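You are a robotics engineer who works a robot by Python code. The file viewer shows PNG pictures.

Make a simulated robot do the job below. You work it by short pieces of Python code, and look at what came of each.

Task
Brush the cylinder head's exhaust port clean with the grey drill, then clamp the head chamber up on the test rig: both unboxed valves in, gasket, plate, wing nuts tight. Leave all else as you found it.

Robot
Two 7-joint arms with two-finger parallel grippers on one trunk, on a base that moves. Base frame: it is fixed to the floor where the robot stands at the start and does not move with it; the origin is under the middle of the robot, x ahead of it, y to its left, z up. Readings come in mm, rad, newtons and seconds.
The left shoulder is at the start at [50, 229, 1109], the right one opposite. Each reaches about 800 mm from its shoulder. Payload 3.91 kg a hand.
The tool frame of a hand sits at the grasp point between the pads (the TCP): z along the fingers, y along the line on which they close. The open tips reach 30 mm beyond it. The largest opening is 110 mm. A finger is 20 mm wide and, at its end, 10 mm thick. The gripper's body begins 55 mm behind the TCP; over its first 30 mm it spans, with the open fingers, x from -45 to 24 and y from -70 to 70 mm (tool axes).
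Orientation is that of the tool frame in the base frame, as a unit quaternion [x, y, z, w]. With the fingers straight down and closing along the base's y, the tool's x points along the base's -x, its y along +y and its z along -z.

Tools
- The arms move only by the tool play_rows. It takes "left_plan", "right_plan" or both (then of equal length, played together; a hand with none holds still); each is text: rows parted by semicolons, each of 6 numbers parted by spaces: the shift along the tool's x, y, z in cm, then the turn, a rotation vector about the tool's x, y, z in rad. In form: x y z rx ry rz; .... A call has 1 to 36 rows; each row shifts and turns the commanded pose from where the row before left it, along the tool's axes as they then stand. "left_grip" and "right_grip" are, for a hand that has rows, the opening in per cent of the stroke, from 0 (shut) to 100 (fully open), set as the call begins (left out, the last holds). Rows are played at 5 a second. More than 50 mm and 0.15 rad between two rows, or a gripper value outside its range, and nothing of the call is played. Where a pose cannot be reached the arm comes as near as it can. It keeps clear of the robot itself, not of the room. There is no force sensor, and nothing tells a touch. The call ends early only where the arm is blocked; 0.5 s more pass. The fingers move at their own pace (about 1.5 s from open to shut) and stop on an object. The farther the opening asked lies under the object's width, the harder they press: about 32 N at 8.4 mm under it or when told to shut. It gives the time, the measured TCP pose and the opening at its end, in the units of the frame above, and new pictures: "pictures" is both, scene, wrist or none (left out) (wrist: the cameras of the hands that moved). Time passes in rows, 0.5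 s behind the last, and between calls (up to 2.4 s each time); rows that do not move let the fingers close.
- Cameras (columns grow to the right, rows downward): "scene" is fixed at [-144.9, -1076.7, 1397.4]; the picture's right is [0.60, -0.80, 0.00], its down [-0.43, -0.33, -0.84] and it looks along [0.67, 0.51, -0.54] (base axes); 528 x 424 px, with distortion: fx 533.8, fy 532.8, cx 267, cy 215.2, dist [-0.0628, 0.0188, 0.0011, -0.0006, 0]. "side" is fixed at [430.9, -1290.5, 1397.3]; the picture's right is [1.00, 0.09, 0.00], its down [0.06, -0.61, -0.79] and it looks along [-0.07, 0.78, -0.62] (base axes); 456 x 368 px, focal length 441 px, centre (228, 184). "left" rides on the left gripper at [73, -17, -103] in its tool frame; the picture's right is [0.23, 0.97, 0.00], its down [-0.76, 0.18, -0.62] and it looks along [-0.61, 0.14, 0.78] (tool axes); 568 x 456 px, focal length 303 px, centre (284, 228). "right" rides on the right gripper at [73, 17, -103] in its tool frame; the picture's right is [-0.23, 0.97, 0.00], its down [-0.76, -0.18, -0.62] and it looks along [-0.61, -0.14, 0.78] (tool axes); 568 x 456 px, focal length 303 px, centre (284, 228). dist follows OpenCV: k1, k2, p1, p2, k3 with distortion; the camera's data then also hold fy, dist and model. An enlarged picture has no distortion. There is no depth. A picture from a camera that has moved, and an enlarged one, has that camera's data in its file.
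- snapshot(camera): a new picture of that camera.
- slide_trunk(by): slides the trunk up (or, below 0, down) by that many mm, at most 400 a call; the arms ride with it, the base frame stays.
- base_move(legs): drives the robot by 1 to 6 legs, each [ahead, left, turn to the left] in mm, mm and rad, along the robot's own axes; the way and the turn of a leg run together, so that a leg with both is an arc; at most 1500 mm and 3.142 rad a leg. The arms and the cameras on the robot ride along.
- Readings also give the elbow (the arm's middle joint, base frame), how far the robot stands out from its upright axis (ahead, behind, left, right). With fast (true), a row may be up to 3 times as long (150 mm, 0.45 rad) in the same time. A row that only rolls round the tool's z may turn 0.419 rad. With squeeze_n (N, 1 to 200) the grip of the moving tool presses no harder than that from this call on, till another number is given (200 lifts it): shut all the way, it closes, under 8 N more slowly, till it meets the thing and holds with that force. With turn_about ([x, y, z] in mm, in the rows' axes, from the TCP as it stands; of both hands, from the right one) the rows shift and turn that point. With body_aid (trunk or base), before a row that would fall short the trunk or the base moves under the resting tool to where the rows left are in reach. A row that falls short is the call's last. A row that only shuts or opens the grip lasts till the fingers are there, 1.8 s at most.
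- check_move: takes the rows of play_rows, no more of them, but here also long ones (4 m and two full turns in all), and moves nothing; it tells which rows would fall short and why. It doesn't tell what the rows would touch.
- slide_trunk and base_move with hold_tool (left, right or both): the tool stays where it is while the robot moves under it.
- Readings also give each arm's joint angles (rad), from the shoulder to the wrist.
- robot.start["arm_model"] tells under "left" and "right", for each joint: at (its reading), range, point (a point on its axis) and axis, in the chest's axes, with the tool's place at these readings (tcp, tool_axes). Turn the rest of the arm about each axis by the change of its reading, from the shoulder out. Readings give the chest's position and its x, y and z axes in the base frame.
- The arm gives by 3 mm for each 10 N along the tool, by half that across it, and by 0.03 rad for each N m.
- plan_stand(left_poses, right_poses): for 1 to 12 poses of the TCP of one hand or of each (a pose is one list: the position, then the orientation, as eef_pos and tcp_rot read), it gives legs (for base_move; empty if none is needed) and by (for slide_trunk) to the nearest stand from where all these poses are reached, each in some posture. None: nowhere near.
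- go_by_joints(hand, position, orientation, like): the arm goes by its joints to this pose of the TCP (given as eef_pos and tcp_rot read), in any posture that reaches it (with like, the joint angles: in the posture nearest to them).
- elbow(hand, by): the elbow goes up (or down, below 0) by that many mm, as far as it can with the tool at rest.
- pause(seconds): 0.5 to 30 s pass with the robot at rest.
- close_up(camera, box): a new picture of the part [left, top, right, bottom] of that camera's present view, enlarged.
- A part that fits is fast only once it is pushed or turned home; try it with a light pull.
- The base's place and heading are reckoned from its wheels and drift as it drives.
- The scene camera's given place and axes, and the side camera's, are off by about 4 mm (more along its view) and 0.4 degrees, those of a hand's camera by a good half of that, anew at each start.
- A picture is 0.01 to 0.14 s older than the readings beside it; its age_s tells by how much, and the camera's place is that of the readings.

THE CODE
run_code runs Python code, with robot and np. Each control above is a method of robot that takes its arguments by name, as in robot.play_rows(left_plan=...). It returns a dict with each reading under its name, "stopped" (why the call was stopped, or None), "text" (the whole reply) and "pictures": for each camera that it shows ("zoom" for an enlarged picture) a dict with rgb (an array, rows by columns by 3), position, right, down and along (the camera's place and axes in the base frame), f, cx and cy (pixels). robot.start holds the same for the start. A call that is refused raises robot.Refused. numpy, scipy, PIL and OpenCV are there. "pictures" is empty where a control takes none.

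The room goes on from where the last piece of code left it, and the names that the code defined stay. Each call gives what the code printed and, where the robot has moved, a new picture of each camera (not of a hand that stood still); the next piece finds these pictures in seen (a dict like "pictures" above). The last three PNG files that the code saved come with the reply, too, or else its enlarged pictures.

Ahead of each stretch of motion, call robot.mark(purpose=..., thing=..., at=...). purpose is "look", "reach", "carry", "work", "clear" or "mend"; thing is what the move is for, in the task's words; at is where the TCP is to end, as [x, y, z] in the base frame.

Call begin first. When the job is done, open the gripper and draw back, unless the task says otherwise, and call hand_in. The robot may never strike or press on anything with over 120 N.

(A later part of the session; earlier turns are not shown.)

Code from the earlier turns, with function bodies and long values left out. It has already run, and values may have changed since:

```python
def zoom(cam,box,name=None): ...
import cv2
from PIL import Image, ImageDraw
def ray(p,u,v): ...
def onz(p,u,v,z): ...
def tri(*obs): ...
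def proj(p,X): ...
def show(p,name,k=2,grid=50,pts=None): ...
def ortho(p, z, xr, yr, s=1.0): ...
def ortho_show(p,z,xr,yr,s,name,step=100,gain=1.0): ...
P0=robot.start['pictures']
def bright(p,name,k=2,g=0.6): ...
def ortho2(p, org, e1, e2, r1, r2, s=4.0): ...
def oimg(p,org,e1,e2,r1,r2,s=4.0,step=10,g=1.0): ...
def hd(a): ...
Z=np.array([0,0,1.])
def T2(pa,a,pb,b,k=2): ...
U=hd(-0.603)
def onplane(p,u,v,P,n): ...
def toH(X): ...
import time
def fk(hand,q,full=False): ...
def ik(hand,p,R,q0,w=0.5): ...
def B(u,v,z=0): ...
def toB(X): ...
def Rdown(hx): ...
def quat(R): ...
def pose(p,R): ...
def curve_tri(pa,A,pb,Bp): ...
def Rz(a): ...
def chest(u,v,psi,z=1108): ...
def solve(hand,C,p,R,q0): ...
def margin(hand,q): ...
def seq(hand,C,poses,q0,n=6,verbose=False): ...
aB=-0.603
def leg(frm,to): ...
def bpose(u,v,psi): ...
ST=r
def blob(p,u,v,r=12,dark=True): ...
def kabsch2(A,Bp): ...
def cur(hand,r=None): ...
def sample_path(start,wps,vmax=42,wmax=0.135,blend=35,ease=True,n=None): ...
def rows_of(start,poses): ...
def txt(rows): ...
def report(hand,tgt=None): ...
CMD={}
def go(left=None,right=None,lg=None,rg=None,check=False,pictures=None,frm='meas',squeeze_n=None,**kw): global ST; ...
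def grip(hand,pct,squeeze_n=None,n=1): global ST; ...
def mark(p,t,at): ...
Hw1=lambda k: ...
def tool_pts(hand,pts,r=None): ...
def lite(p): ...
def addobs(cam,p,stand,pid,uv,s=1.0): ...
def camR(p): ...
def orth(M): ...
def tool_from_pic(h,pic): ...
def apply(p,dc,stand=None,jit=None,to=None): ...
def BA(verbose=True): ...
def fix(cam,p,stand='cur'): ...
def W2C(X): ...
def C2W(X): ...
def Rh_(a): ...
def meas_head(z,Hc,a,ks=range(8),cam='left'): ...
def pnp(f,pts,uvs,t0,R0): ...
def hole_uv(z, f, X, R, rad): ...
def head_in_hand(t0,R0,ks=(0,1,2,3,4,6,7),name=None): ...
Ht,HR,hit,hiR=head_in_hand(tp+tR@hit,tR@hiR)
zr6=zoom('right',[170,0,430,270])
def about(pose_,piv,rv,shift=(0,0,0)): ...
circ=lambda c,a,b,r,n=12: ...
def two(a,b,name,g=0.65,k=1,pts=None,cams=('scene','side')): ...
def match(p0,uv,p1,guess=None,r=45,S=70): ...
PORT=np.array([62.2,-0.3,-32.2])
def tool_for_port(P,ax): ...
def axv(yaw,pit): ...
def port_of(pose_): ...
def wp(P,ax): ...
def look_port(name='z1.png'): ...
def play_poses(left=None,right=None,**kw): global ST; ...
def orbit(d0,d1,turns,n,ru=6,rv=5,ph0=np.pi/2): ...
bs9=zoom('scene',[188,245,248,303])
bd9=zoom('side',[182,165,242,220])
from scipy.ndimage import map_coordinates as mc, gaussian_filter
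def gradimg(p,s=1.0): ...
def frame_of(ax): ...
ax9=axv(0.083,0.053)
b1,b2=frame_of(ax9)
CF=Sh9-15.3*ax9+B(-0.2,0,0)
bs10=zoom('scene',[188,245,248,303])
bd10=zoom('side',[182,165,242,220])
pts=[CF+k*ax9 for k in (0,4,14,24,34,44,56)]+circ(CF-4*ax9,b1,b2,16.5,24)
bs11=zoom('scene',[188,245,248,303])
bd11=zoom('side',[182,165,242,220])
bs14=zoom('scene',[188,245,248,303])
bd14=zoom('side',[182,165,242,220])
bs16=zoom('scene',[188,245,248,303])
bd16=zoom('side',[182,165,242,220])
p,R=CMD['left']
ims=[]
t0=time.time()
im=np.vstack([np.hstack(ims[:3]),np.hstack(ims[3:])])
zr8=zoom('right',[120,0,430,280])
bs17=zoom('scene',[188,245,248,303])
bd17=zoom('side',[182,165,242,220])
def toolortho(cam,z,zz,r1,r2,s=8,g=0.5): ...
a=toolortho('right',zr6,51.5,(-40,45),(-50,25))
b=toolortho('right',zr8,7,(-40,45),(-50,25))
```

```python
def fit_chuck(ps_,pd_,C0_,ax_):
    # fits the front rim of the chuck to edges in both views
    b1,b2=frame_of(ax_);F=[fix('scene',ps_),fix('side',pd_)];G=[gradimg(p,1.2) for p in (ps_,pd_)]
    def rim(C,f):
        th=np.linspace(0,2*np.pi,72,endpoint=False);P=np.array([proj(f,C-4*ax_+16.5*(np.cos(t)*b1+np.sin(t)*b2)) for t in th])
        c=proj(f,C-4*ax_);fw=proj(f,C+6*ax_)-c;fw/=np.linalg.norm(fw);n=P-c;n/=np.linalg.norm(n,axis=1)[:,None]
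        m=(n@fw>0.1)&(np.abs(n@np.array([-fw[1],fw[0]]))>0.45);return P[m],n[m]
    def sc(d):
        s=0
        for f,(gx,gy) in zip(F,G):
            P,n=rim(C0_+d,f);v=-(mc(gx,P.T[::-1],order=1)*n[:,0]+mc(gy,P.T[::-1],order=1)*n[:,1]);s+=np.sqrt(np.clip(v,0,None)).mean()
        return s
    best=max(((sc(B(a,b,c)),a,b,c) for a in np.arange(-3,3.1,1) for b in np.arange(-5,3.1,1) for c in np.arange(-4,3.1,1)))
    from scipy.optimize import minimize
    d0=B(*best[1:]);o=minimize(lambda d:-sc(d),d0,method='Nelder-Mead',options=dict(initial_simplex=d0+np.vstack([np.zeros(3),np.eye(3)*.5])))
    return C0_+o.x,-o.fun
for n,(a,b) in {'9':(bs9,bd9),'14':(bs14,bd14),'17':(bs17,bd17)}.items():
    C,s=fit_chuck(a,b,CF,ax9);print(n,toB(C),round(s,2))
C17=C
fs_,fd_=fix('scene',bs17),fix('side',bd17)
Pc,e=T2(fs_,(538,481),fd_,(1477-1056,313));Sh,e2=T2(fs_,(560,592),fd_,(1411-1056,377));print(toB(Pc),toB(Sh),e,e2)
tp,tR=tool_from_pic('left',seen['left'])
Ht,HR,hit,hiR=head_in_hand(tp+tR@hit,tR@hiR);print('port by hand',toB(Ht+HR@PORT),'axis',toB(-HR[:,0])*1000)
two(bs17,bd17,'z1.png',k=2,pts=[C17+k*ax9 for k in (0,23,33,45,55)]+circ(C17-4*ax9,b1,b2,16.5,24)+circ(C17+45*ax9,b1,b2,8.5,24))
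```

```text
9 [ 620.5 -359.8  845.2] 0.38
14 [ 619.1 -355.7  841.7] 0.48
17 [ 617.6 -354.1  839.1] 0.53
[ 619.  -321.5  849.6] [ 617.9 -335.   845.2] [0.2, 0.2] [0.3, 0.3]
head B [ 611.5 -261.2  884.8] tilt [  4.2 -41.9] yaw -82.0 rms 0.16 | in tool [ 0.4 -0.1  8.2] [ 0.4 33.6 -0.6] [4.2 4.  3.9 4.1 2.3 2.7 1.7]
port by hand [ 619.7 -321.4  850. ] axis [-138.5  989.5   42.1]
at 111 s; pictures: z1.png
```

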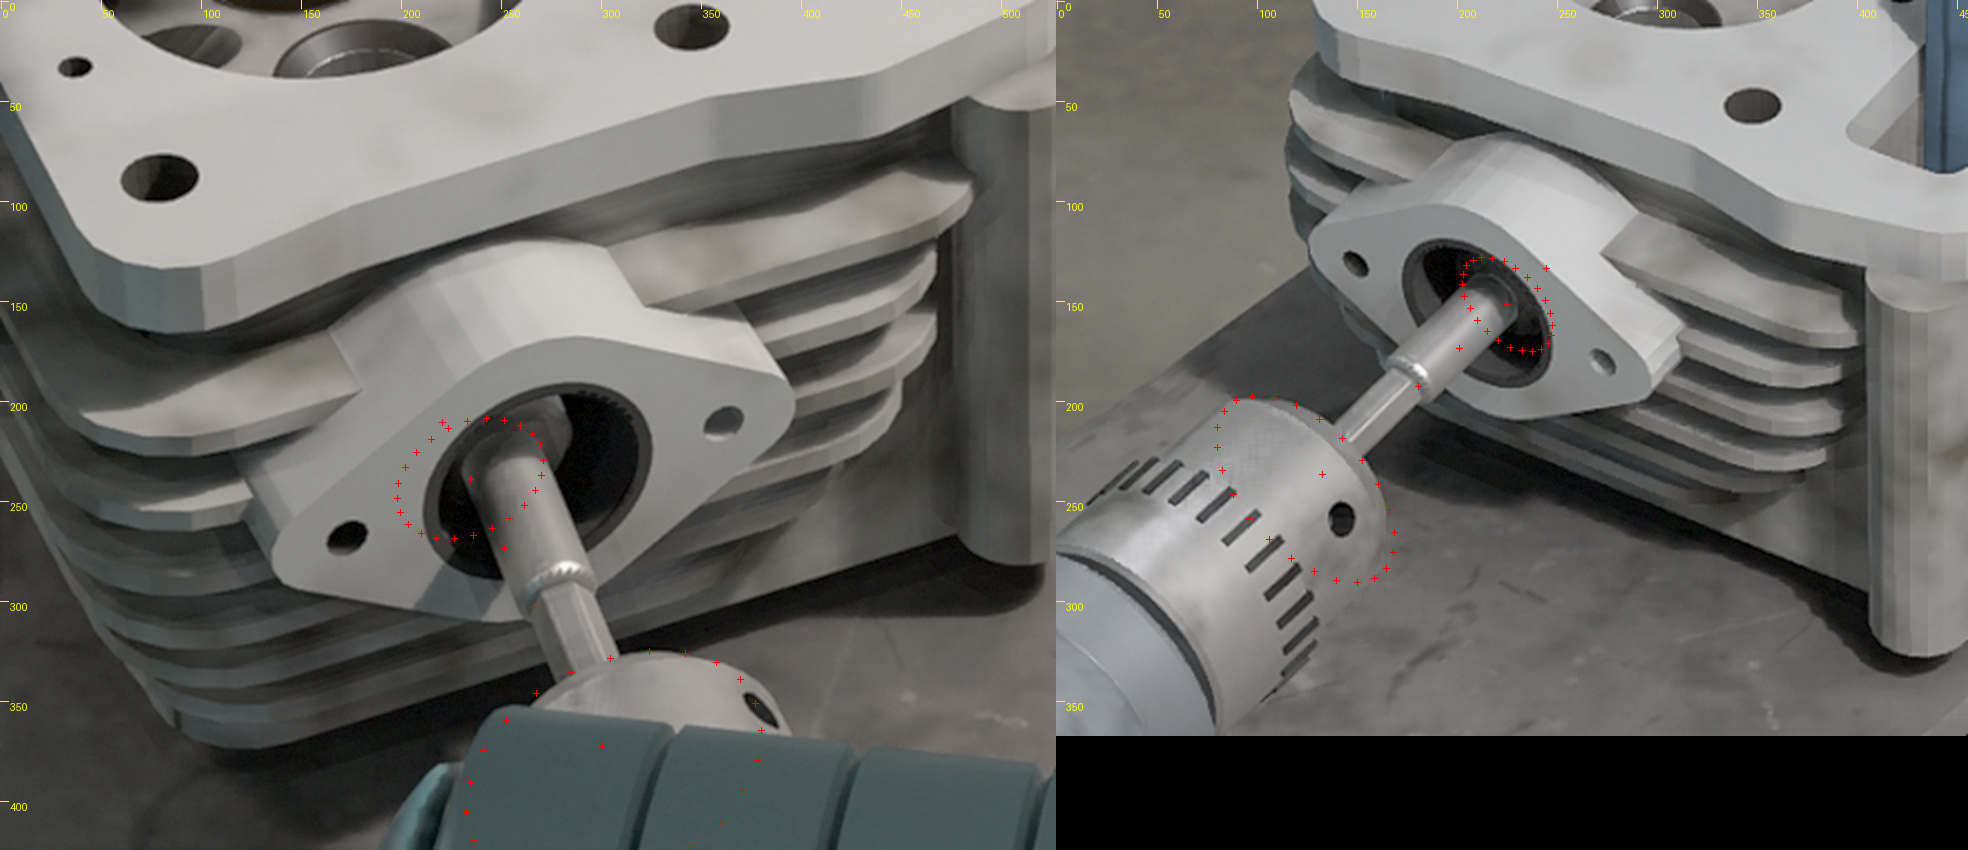

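```python
OFFP=Pc-port_of(CMD['left']);print('off',toB(OFFP))
axb=axv(0.083,0.053);L0=B(617.9,-335,845.2)   # a point on the brush's line
def onl(v): return L0+axb*(v-toB(L0)[2-1])/toB(axb)[1]
axh=axv(0.09,0.05)
wr=about(CMD['right'],B(642,-600,799),U*0.008)
go(left=[wp(onl(-333)+1.2*Z,axh)],right=[wr],frm='cmd',vmax=2.5,wmax=0.012)
a=zoom('side',[182,165,242,220])
mark("work","exhaust port",wp(onl(-303),axh)[0])
go(left=[wp(onl(-303)+1.0*Z,axh)],frm='cmd',vmax=9)
report('right',CMD['right'])
bs18=zoom('scene',[188,245,248,303]);bd18=zoom('side',[182,165,242,220]);q3=zoom('left',[243,180,303,232])
two(bs18,bd18,'z1.png',k=2);two(a,q3,'z2.png',g=0.5)
```

```text
off [1.6 1.6 0.7]
rows 7 t 115.1 stopped: None chest z 1188.3
left B[ 614.4 -273.2  889.9] w=92.0 q=[ 1.27  0.62 -1.64  2.13  1.23 -1.52  0.05] elb=[ 586.4   20.7 1109.3] errB=[3.2 1.7 0.6] rot(mrad,B)=[ 6.9 -3.2 -5.5]
right B[ 577.8 -584.3  841.8] w=57.6 q=[ 0.88  1.16 -1.44  2.28 -2.05  1.22 -2.18] elb=[ 445.8 -875.8 1098.5] errB=[ 0.8 -2.4 -0.3] rot(mrad,B)=[-23.3  -4.6  11.9]
rows 5 t 116.7 stopped: None chest z 1188.3
left B[ 609.9 -243.3  891.8] w=92.0 q=[ 1.26  0.73 -1.64  2.19  1.23 -1.51 -0.01] elb=[ 563.2   45.7 1114.1] errB=[1.3 1.6 1.1] rot(mrad,B)=[ 1.5 -0.6 -5.5]
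right B[ 577.3 -582.2  842. ] w=57.6 q=[ 0.88  1.15 -1.44  2.28 -2.05  1.22 -2.17] elb=[ 445.2 -876.7 1096.7] errB=[ 0.3 -0.3 -0.1] rot(mrad,B)=[-17.   -4.2  11.9]
at 117 s; pictures: scene, left, side, z1.png, z2.png
```

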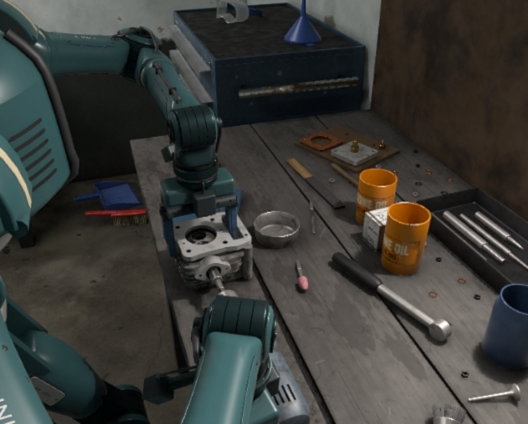

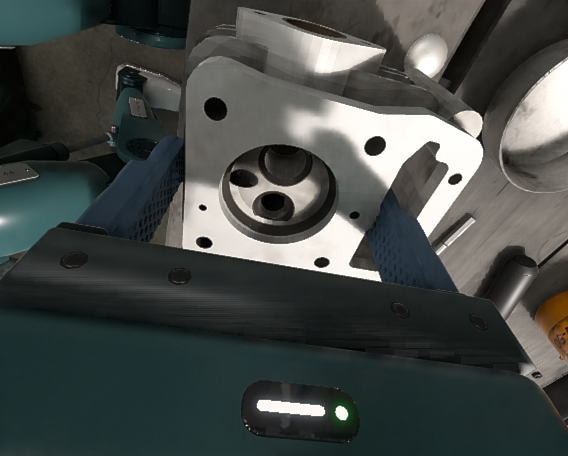

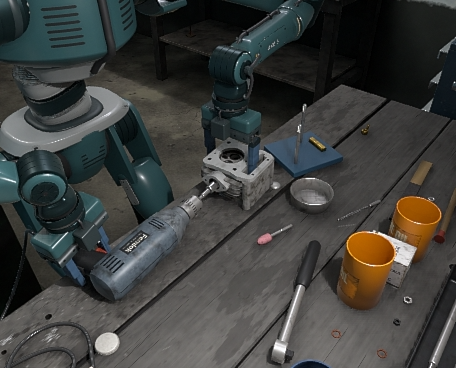

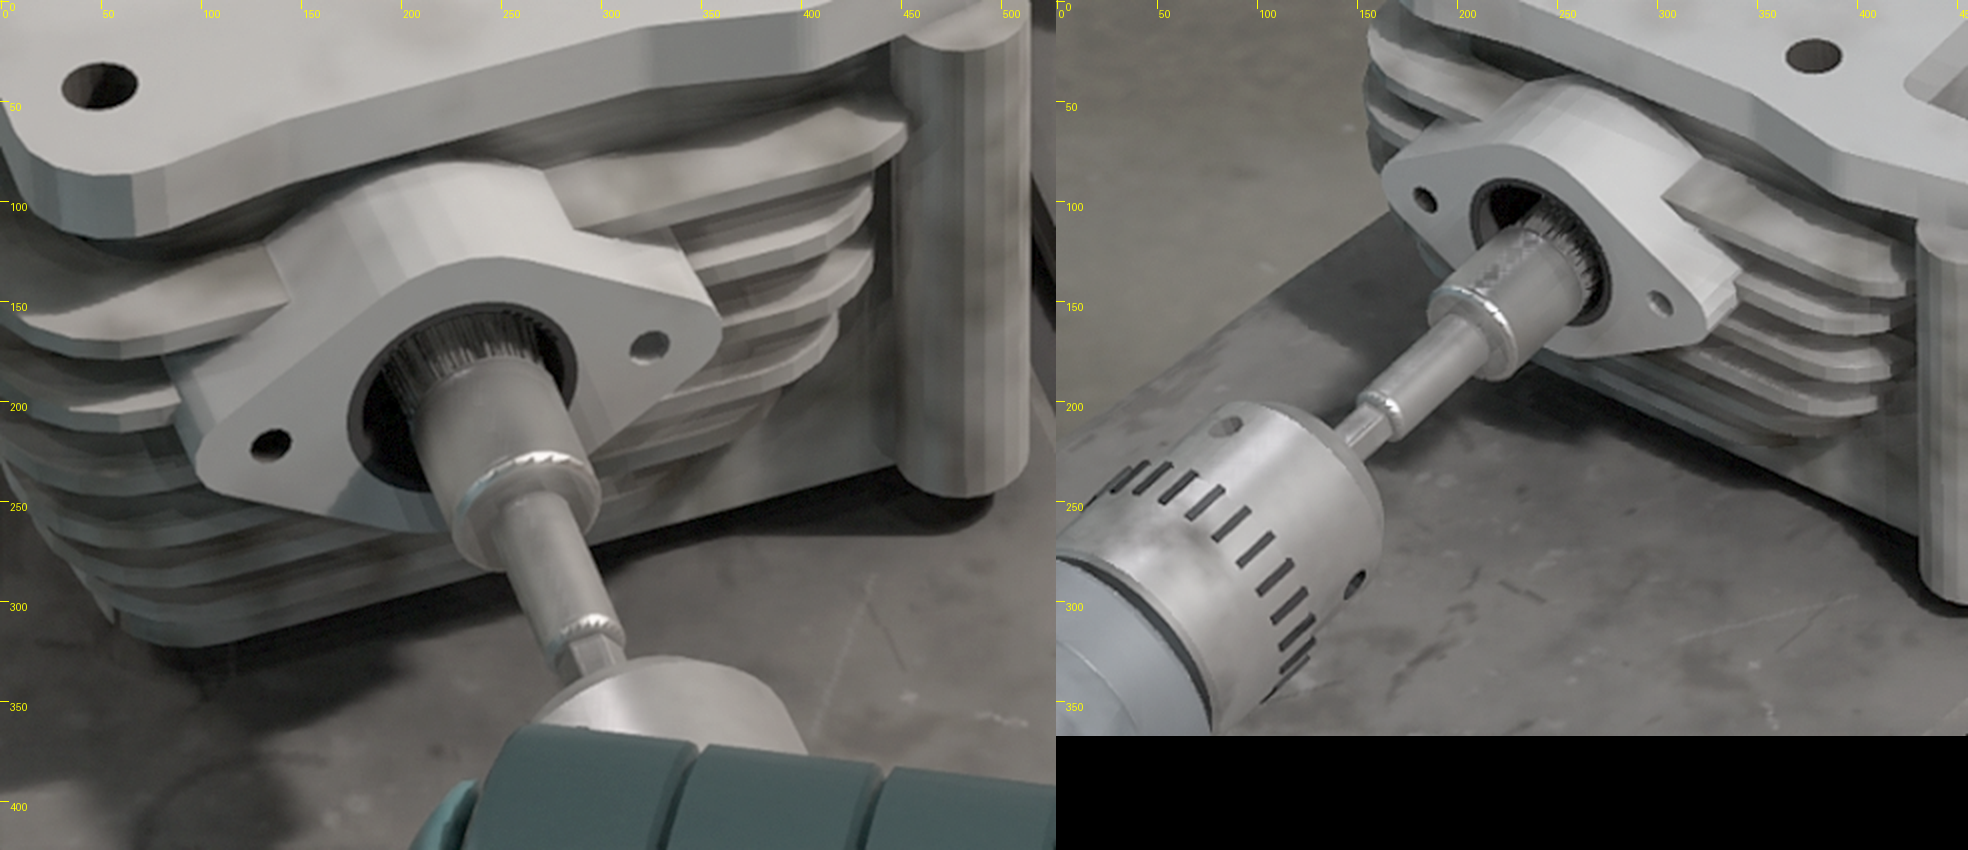

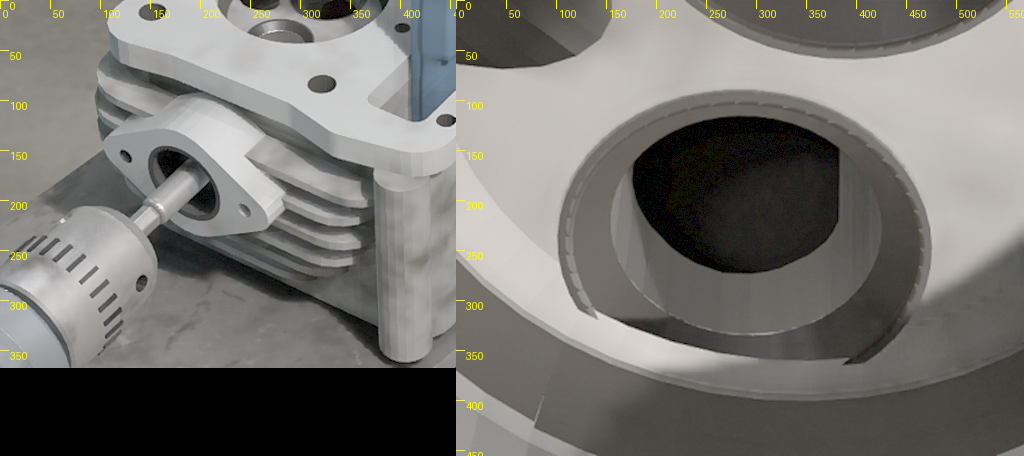

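```python
go(left=[wp(onl(-270)+1.0*Z,axh)],frm='cmd',vmax=10)
report('right',CMD['right'])
def hole_angle(cam,p,uv,C,ax):
    b1,b2=frame_of(ax);f=fix(cam,p);best=None
    for th in np.radians(np.arange(-180,180,1.)):
        n=np.cos(th)*b2+np.sin(th)*b1
        for k in (9,10,11):
            X=C-k*ax+17*n
            if (f['position']-X)@n<=0: continue
            e=np.linalg.norm(proj(f,X)-np.array(uv)/2)
            if best is None or e<best[0]: best=(e,np.degrees(th))
    return round(best[1]),round(best[0],1)
for n,ps_,a,pd_,b in [(9,bs9,(652,685),bd9,(1270-1056,432)),(10,bs10,(706,677),bd10,(1301-1056,459)),(11,bs11,(755,690),bd11,(1331-1056,497)),(17,bs17,(762,709),bd17,(1342-1056,519))]:
    C=CF if n<11 else CF-1.3*ax9
    print(n,hole_angle('scene',ps_,a,C,ax9),ps_['age_s'],hole_angle('side',pd_,b,C,ax9),pd_['age_s'])
bs19=zoom('scene',[185,225,250,295]);bd19=zoom('side',[182,152,252,220]);two(bs19,bd19,'z1.png',k=2,g=0.55)
```

```text
rows 5 t 120.5 stopped: None chest z 1185.7
left B[ 608.5 -210.8  893.5] w=92.0 q=[ 1.29  0.85 -1.65  2.24  1.24 -1.48 -0.08] elb=[ 541.2   76.  1120.9] errB=[2.6 1.1 1.1] rot(mrad,B)=[ 1.5 -0.6 -5.5]
right B[ 578.7 -581.2  842.2] w=57.6 q=[ 0.88  1.15 -1.44  2.29 -2.04  1.23 -2.16] elb=[ 442.4 -878.3 1093.9] errB=[1.7 0.7 0.1] rot(mrad,B)=[-23.3  -4.2   8. ]
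9 (-4, np.float64(2.5)) 0.076 (7, np.float64(2.1)) 0.086
10 (17, np.float64(3.7)) 0.082 (28, np.float64(3.6)) 0.102
11 (36, np.float64(3.7)) 0.041 (52, np.float64(0.8)) 0.052
17 (43, np.float64(11.6)) 0.093 (64, np.float64(1.6)) 0.047
at 121 s; pictures: scene, left, side, z1.png
```

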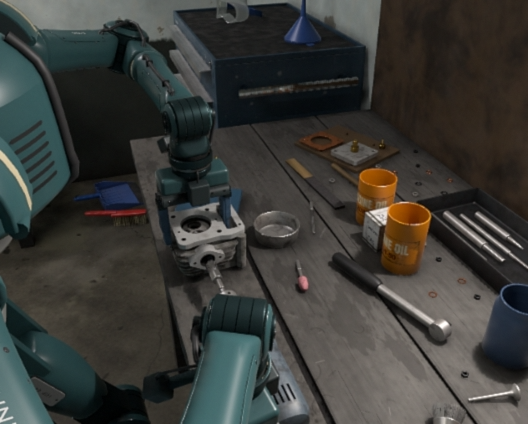

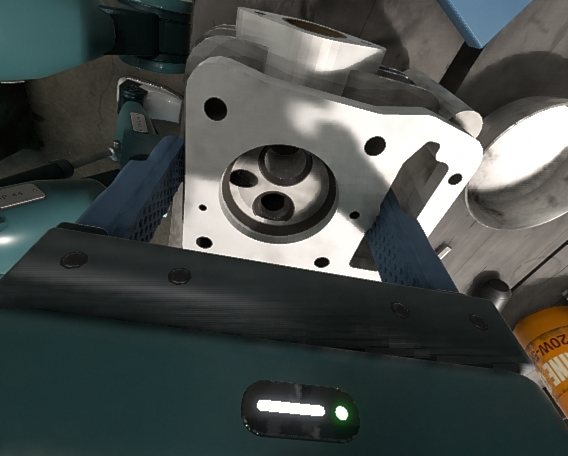

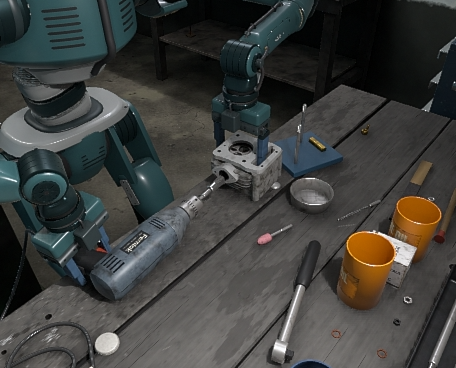

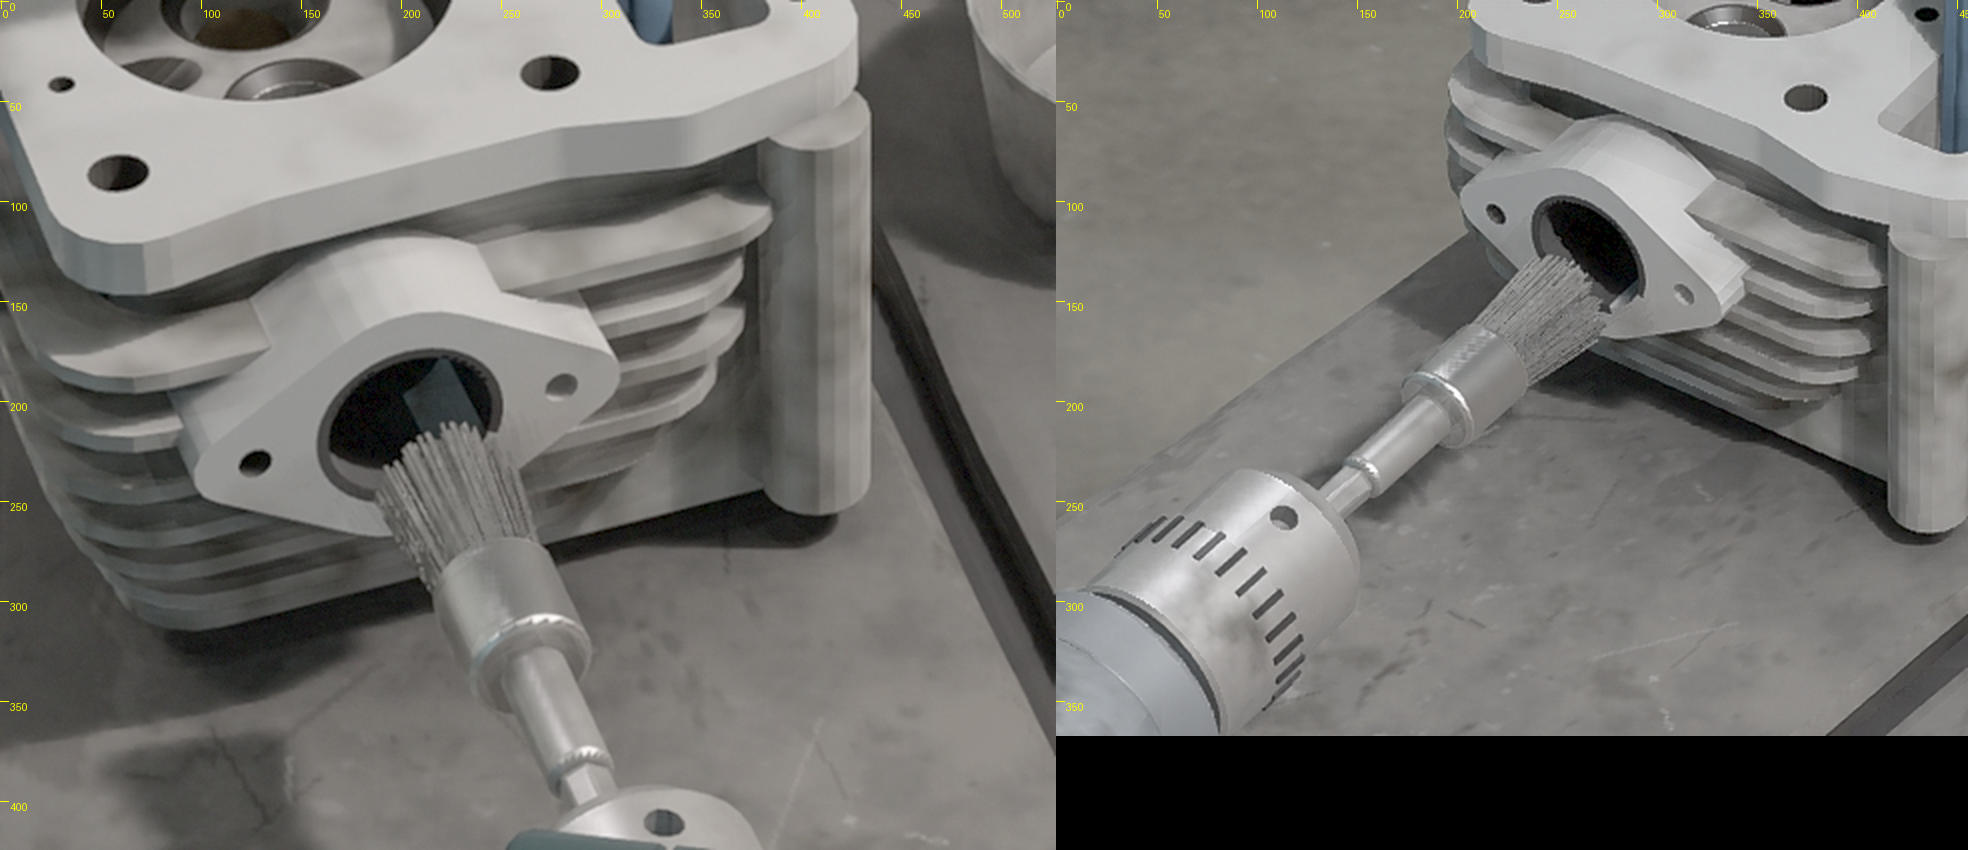

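```python
def unwrap(cam,z,Pc_,RH,r=12.6,D=55,s=6,g=0.5):
    # rows: depth; columns: angle from the port's top (0) toward +y of the head (tunnel side, 90)
    f=fix(cam,z);th=np.radians(np.arange(0,360,0.5));d=np.arange(0,D,1/s)
    TH,DD=np.meshgrid(th,d)
    n=np.cos(TH)[...,None]*RH[:,2]+np.sin(TH)[...,None]*RH[:,1]
    P=Pc_+r*n-DD[...,None]*RH[:,0]
    o=f['position'];t=DD/((o-P)@RH[:,0]);M=P+(o-P)*t[...,None]
    vis=(np.linalg.norm(M-Pc_,axis=-1)<r+0.01)&(((o-P)*n).sum(-1)<0)
    Q=P-o;dd=Q@f['along']
    u=(f['cx']+f['f']*(Q@f['right'])/dd).astype(np.float32);v=(f['cy']+f['f']*(Q@f['down'])/dd).astype(np.float32)
    a=cv2.remap(z['rgb'],u,v,cv2.INTER_LINEAR);a=(255*(a/255.)**g).astype(np.uint8);a[~vis]=(60,0,60)
    im=Image.fromarray(a);dr=ImageDraw.Draw(im)
    for k in range(0,360,30): dr.line([(2*k,0),(2*k,6)],fill='yellow');dr.text((2*k+2,4),str(k),fill='yellow')
    for k in range(10,D,10): dr.line([(0,k*s),(6,k*s)],fill='yellow');dr.text((8,k*s-5),str(k),fill='yellow')
    return np.array(im)
fs_,fd_=fix('scene',bs19),fix('side',bd19)
Pc,e=T2(fs_,(409,425),fd_,(1588-1056,252));Fr,e1=T2(fs_,(531,663),fd_,(1438-1056,408));Sh,e2=T2(fs_,(580,770),fd_,(1362-1056,477))
print(toB(Pc),toB(Fr),toB(Sh),e,e1,e2)
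tp,tR=tool_from_pic('left',seen['left']);HR=tR@hiR
Image.fromarray(np.vstack([unwrap('scene',bs19,Pc,HR),unwrap('side',bd19,Pc,HR)])).save('z1.png')
```

```text
[ 612.7 -269.4  848.9] [ 617.9 -318.1  843.6] [ 619.2 -340.1  842.3] [0.3, 0.3] [0.2, 0.2] [0.2, 0.2]
at 121 s; pictures: z1.png
```

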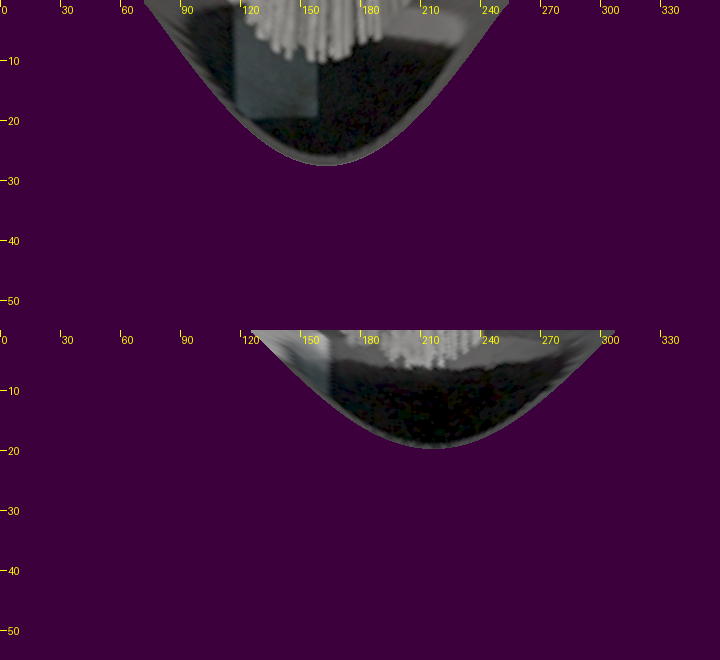

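```python
wr=about(CMD['right'],B(642,-602,799),U*0.075,-16*hd(aB+np.pi/2+0.083))
mark("carry","grey drill",wr[0])
go(right=[wr],frm='cmd',vmax=3.5,wmax=0.015)
bs20=zoom('scene',[185,232,250,302]);bd20=zoom('side',[172,155,242,223]);two(bs20,bd20,'z1.png',k=2,g=0.55)
```

```text
rows 7 t 122.7 stopped: None chest z 1185.7
right B[ 578.4 -599.9  842.8] w=57.9 q=[ 0.87  1.25 -1.42  2.27 -1.97  1.12 -2.29] elb=[ 424.  -888.6 1114.2] errB=[ 0.1  1.3 -0.6] rot(mrad,B)=[-36.2  -7.3   5.7]
at 123 s; pictures: scene, right, side, z1.png
```

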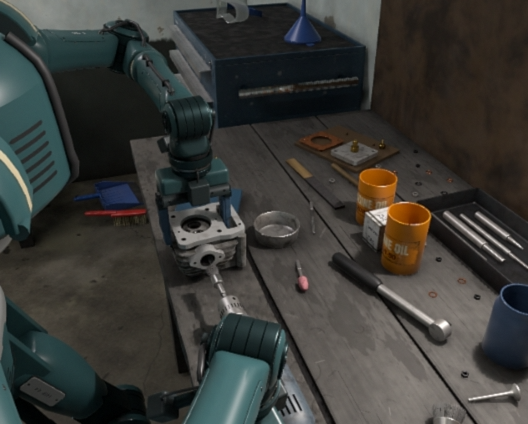

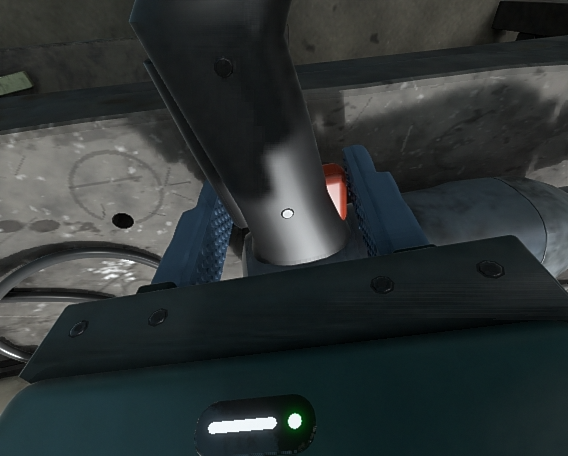

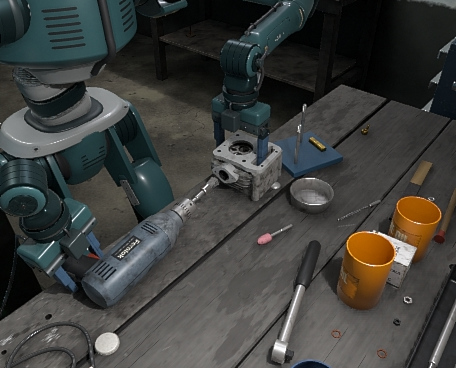

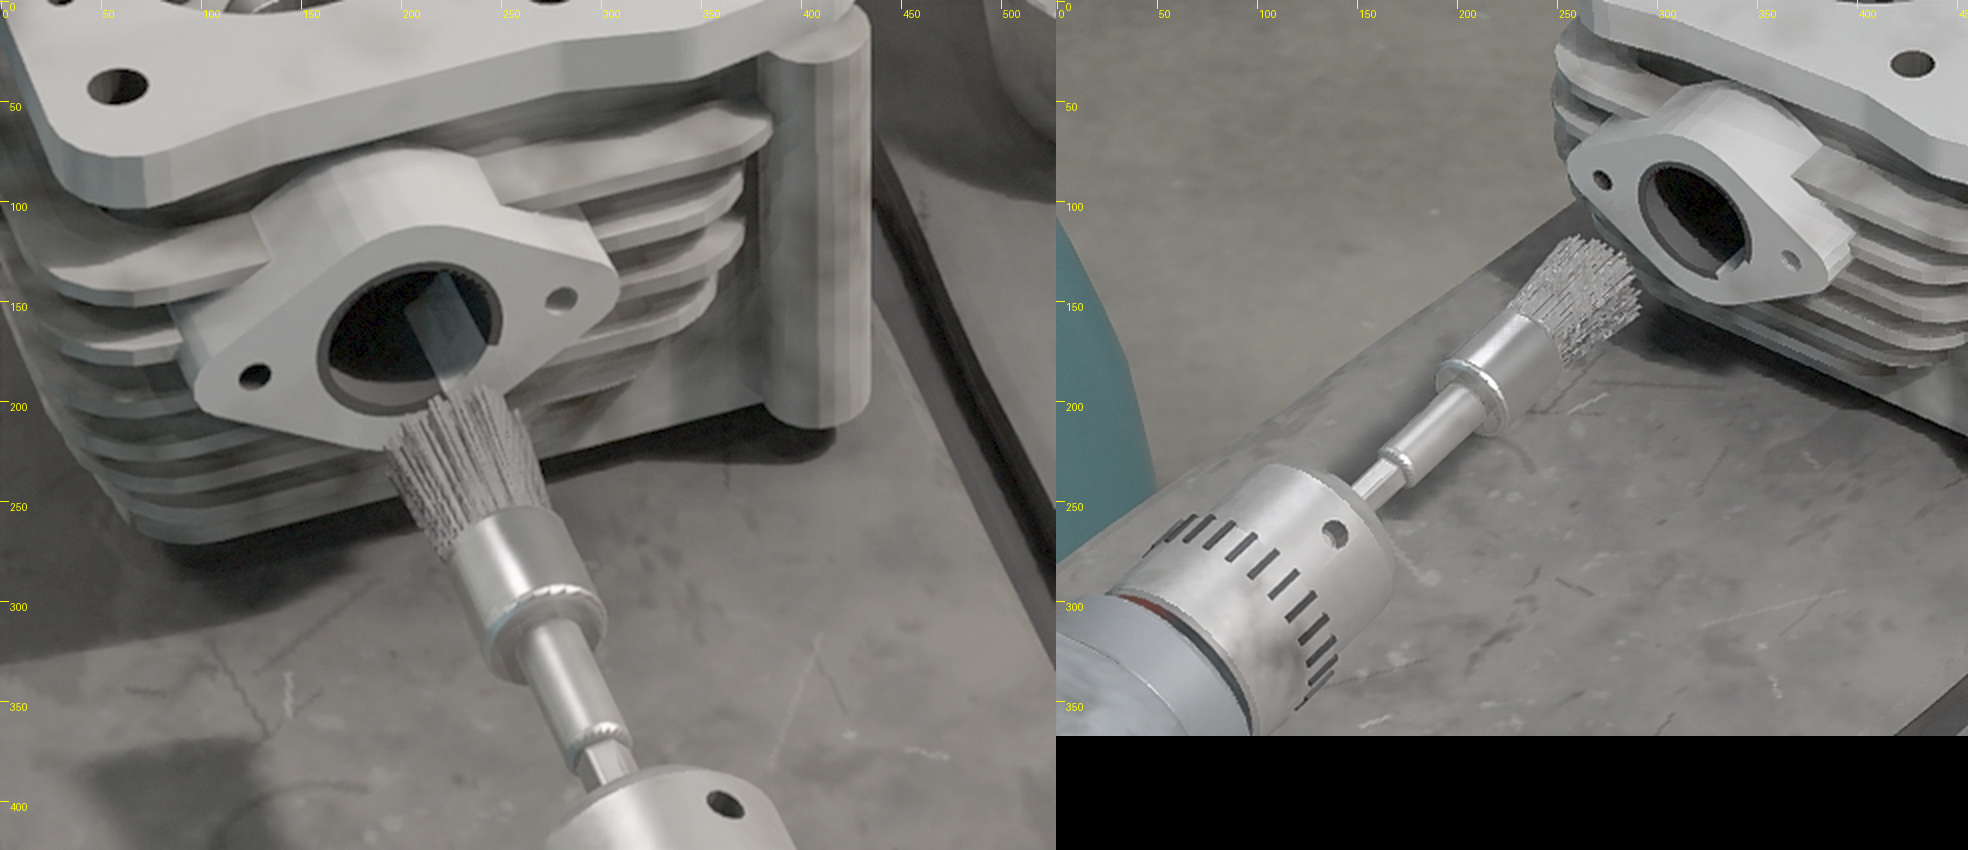

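```python
fs_,fd_=fix('scene',bs20),fix('side',bd20)
Fr,e1=T2(fs_,(546,634),fd_,(1472-1056,397));Sh,e2=T2(fs_,(599,747),fd_,(1396-1056,467))
print(toB(Fr),toB(Sh),e1,e2)
zd20=zoom('side',[50,200,190,320]);bright(zd20,'z1.png',g=0.7)
zr20=zoom('right',[120,0,430,280]);bright(zr20,'z2.png',g=0.5)
```

```text
[ 615.9 -335.9  848.6] [ 617.5 -357.7  847. ] [0.1, 0.1] [0.0, 0.0]
at 125 s; pictures: z1.png, z2.png
```

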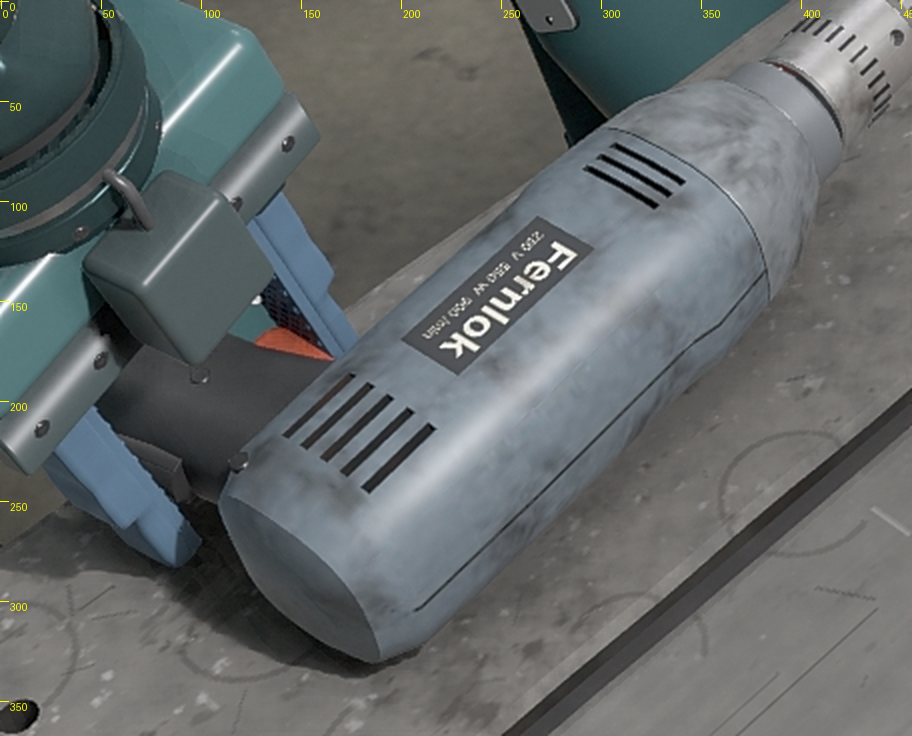

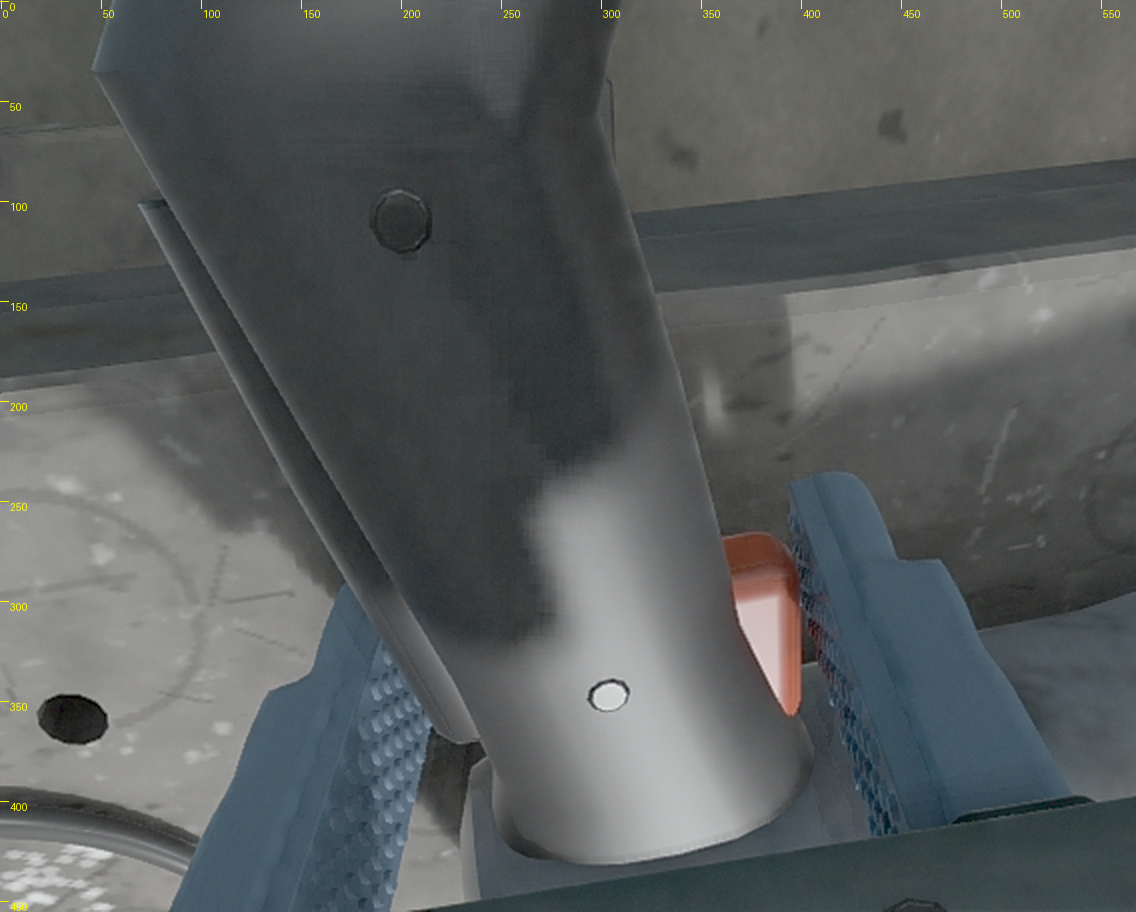

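```python
tail=B(640.5,-622.7,799);lat=hd(aB+0.085)
R0=CMD['right']
w1=about(R0,tail+B(0,20,0),lat*(-0.14),B(2,4,-3.5))
w2=about(w1,tail+B(2,4,0),Z*0.655,B(15.5,34,-0.5))
p,R=CMD['left']
mark("mend","grey drill",w2[0])
go(right=[w1,w2],left=[(p+B(0,4,22),R)],frm='cmd',vmax=10,wmax=0.065,blend=4,check=True)
go(right=[w1,w2],left=[(p+B(0,4,22),R)],frm='cmd',vmax=10,wmax=0.065,blend=4)
zd21=zoom('side',[40,170,200,320]);bright(zd21,'z1.png',g=0.7)
```

```text
14 rows: every row is in reach
rows 14 t 128.8 stopped: None chest z 1185.7
left B[ 608.2 -207.4  915.1] w=92.0 q=[ 1.33  0.86 -1.61  2.26  1.3  -1.52 -0.08] elb=[ 540.1   79.6 1131.6] errB=[2.3 0.5 0.7] rot(mrad,B)=[ 5.9  4.  -7.2]
right B[ 593.1 -599.7  839. ] w=57.3 q=[ 0.96  1.12 -1.47  2.19 -1.94  1.3  -2.88] elb=[ 457.  -873.1 1099.1] errB=[1.7 1.2 0.9] rot(mrad,B)=[-1.8  3.  -8.4]
at 129 s; pictures: scene, right, left, side, z1.png
```

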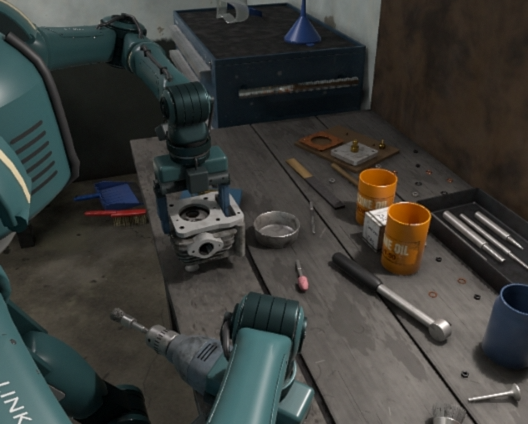

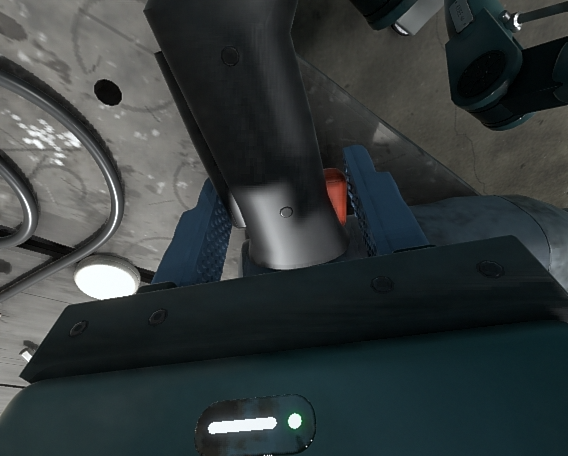

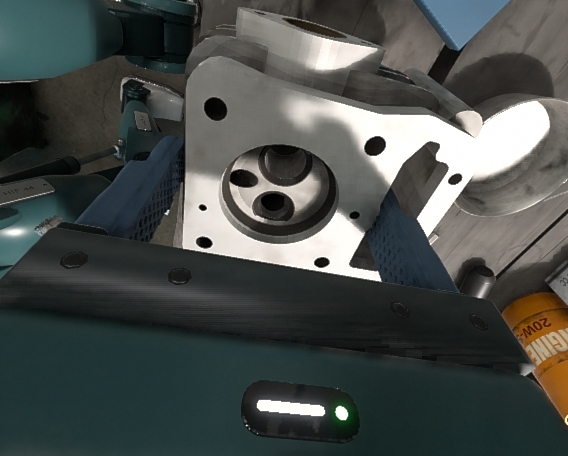

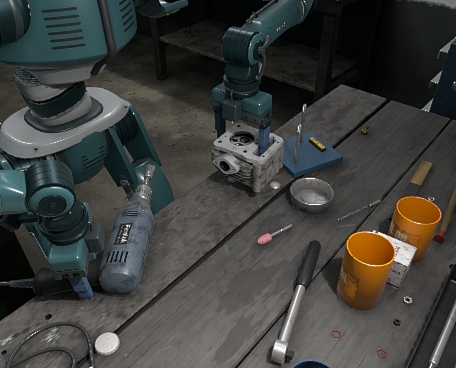

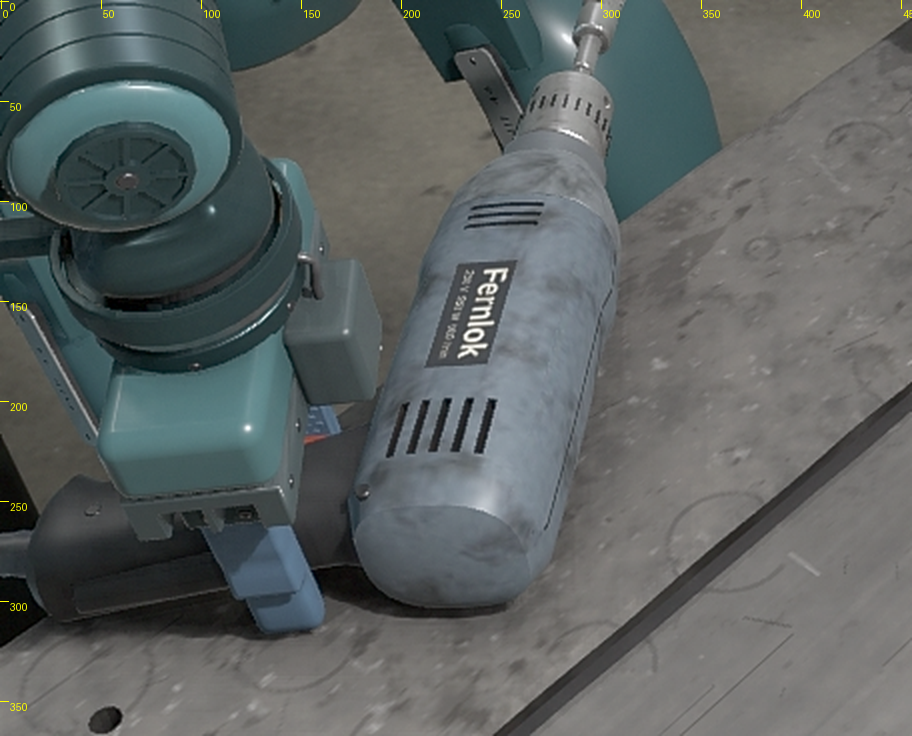

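```python
bs22=zoom('scene',[100,295,190,368]);bd22=zoom('side',[120,155,176,205]);two(bs22,bd22,'z1.png',k=2,g=0.6)
print(toB(onz(fix('scene',P0['scene']),165,290,799)),toB(onz(fix('side',P0['side']),160,210,799)))
RQ=Rdown(aB+0.733+0.121)
for u,v,psi in [(135,-115,0),(140,-120,-0.25),(150,-130,-0.4)]:
    C=chest(u,v,psi,1186);print((u,v,psi))
    seq('right',chest(280,-374,0,1186),[(B(593,-600,915),Rdown(aB+np.pi+0.82-1.6))],ST['right_joint angles'],verbose=False)
    q0=np.array(ST['right_joint angles']);q0[6]+=1.6
    seq('right',C,[(B(593,-600,915),Rdown(aB+np.pi+0.82-1.6)),(B(598,-602,834),RQ)],q0,verbose=True)
    seq('left',C,[(B(608,-207,915),CMD['left'][1]),(B(393,-290,870),Rdown(aB+np.pi/2+0.733)),(B(425,-334,870),Rdown(aB+np.pi/2+0.733))],ST['left_joint angles'],verbose=True)
```

```text
[ 536.9 -264.5  799. ] [ 545.6 -392.3  799. ]
(135, -115, 0)
right [ 1.18  1.24 -1.31  1.42 -1.68  1.44 -2.19] err 0.0 elbow [ 296.7 -631.1 1145.7]
right [ 1.04  1.15 -1.33  1.28 -1.71  1.27 -0.73] err 0.0 elbow [ 312.2 -618.7 1116.1]
left [ 1.37 -0.1  -1.56  1.11  1.38 -1.53 -0.27] err 0.0 elbow [ 485.7   63.6 1126.1]
left [ 1.16 -0.29 -1.67  1.51  1.17 -1.57  0.99] err 0.0 elbow [ 450.4    5.  1066.8]
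left [ 1.09 -0.38 -1.57  1.29  1.09 -1.58  0.82] err 9.8 elbow [ 433.2  -20.  1055.6]
(140, -120, -0.25)
right [ 1.3   0.81 -1.36  1.18 -1.75  1.51 -2.25] err 0.0 elbow [ 293.5 -613.1 1128. ]
right [ 1.14  0.72 -1.32  1.02 -1.82  1.37 -0.82] err 0.0 elbow [ 304.3 -593.4 1088.1]
left [ 1.37  0.29 -1.55  1.48  1.38 -1.53 -0.04] err 0.0 elbow [ 549.7   84.1 1124.8]
left [ 1.15 -0.04 -1.63  1.73  1.15 -1.6   1.19] err 0.0 elbow [ 509.6  -12.9 1059.3]
left [ 1.18 -0.15 -1.6   1.48  1.18 -1.57  1.05] err 0.0 elbow [ 500.4  -43.1 1068.6]
(150, -130, -0.4)
right [ 1.33  0.57 -1.39  1.05 -1.77  1.51 -2.29] err 0.0 elbow [ 293.  -601.7 1125.9]
right [ 1.19  0.47 -1.34  0.86 -1.86  1.39 -0.87] err 0.0 elbow [ 304.4 -577.5 1084.1]
left [ 1.35  0.55 -1.54  1.71  1.37 -1.53  0.09] err 0.0 elbow [ 588.9   89.1 1126.6]
left [ 1.13  0.11 -1.62  1.89  1.13 -1.62  1.34] err 0.0 elbow [ 549.8  -33.6 1053.8]
left [ 1.16  0.03 -1.58  1.68  1.16 -1.59  1.2 ] err 0.0 elbow [ 544.2  -58.  1062.8]
at 131 s; pictures: z1.png
```

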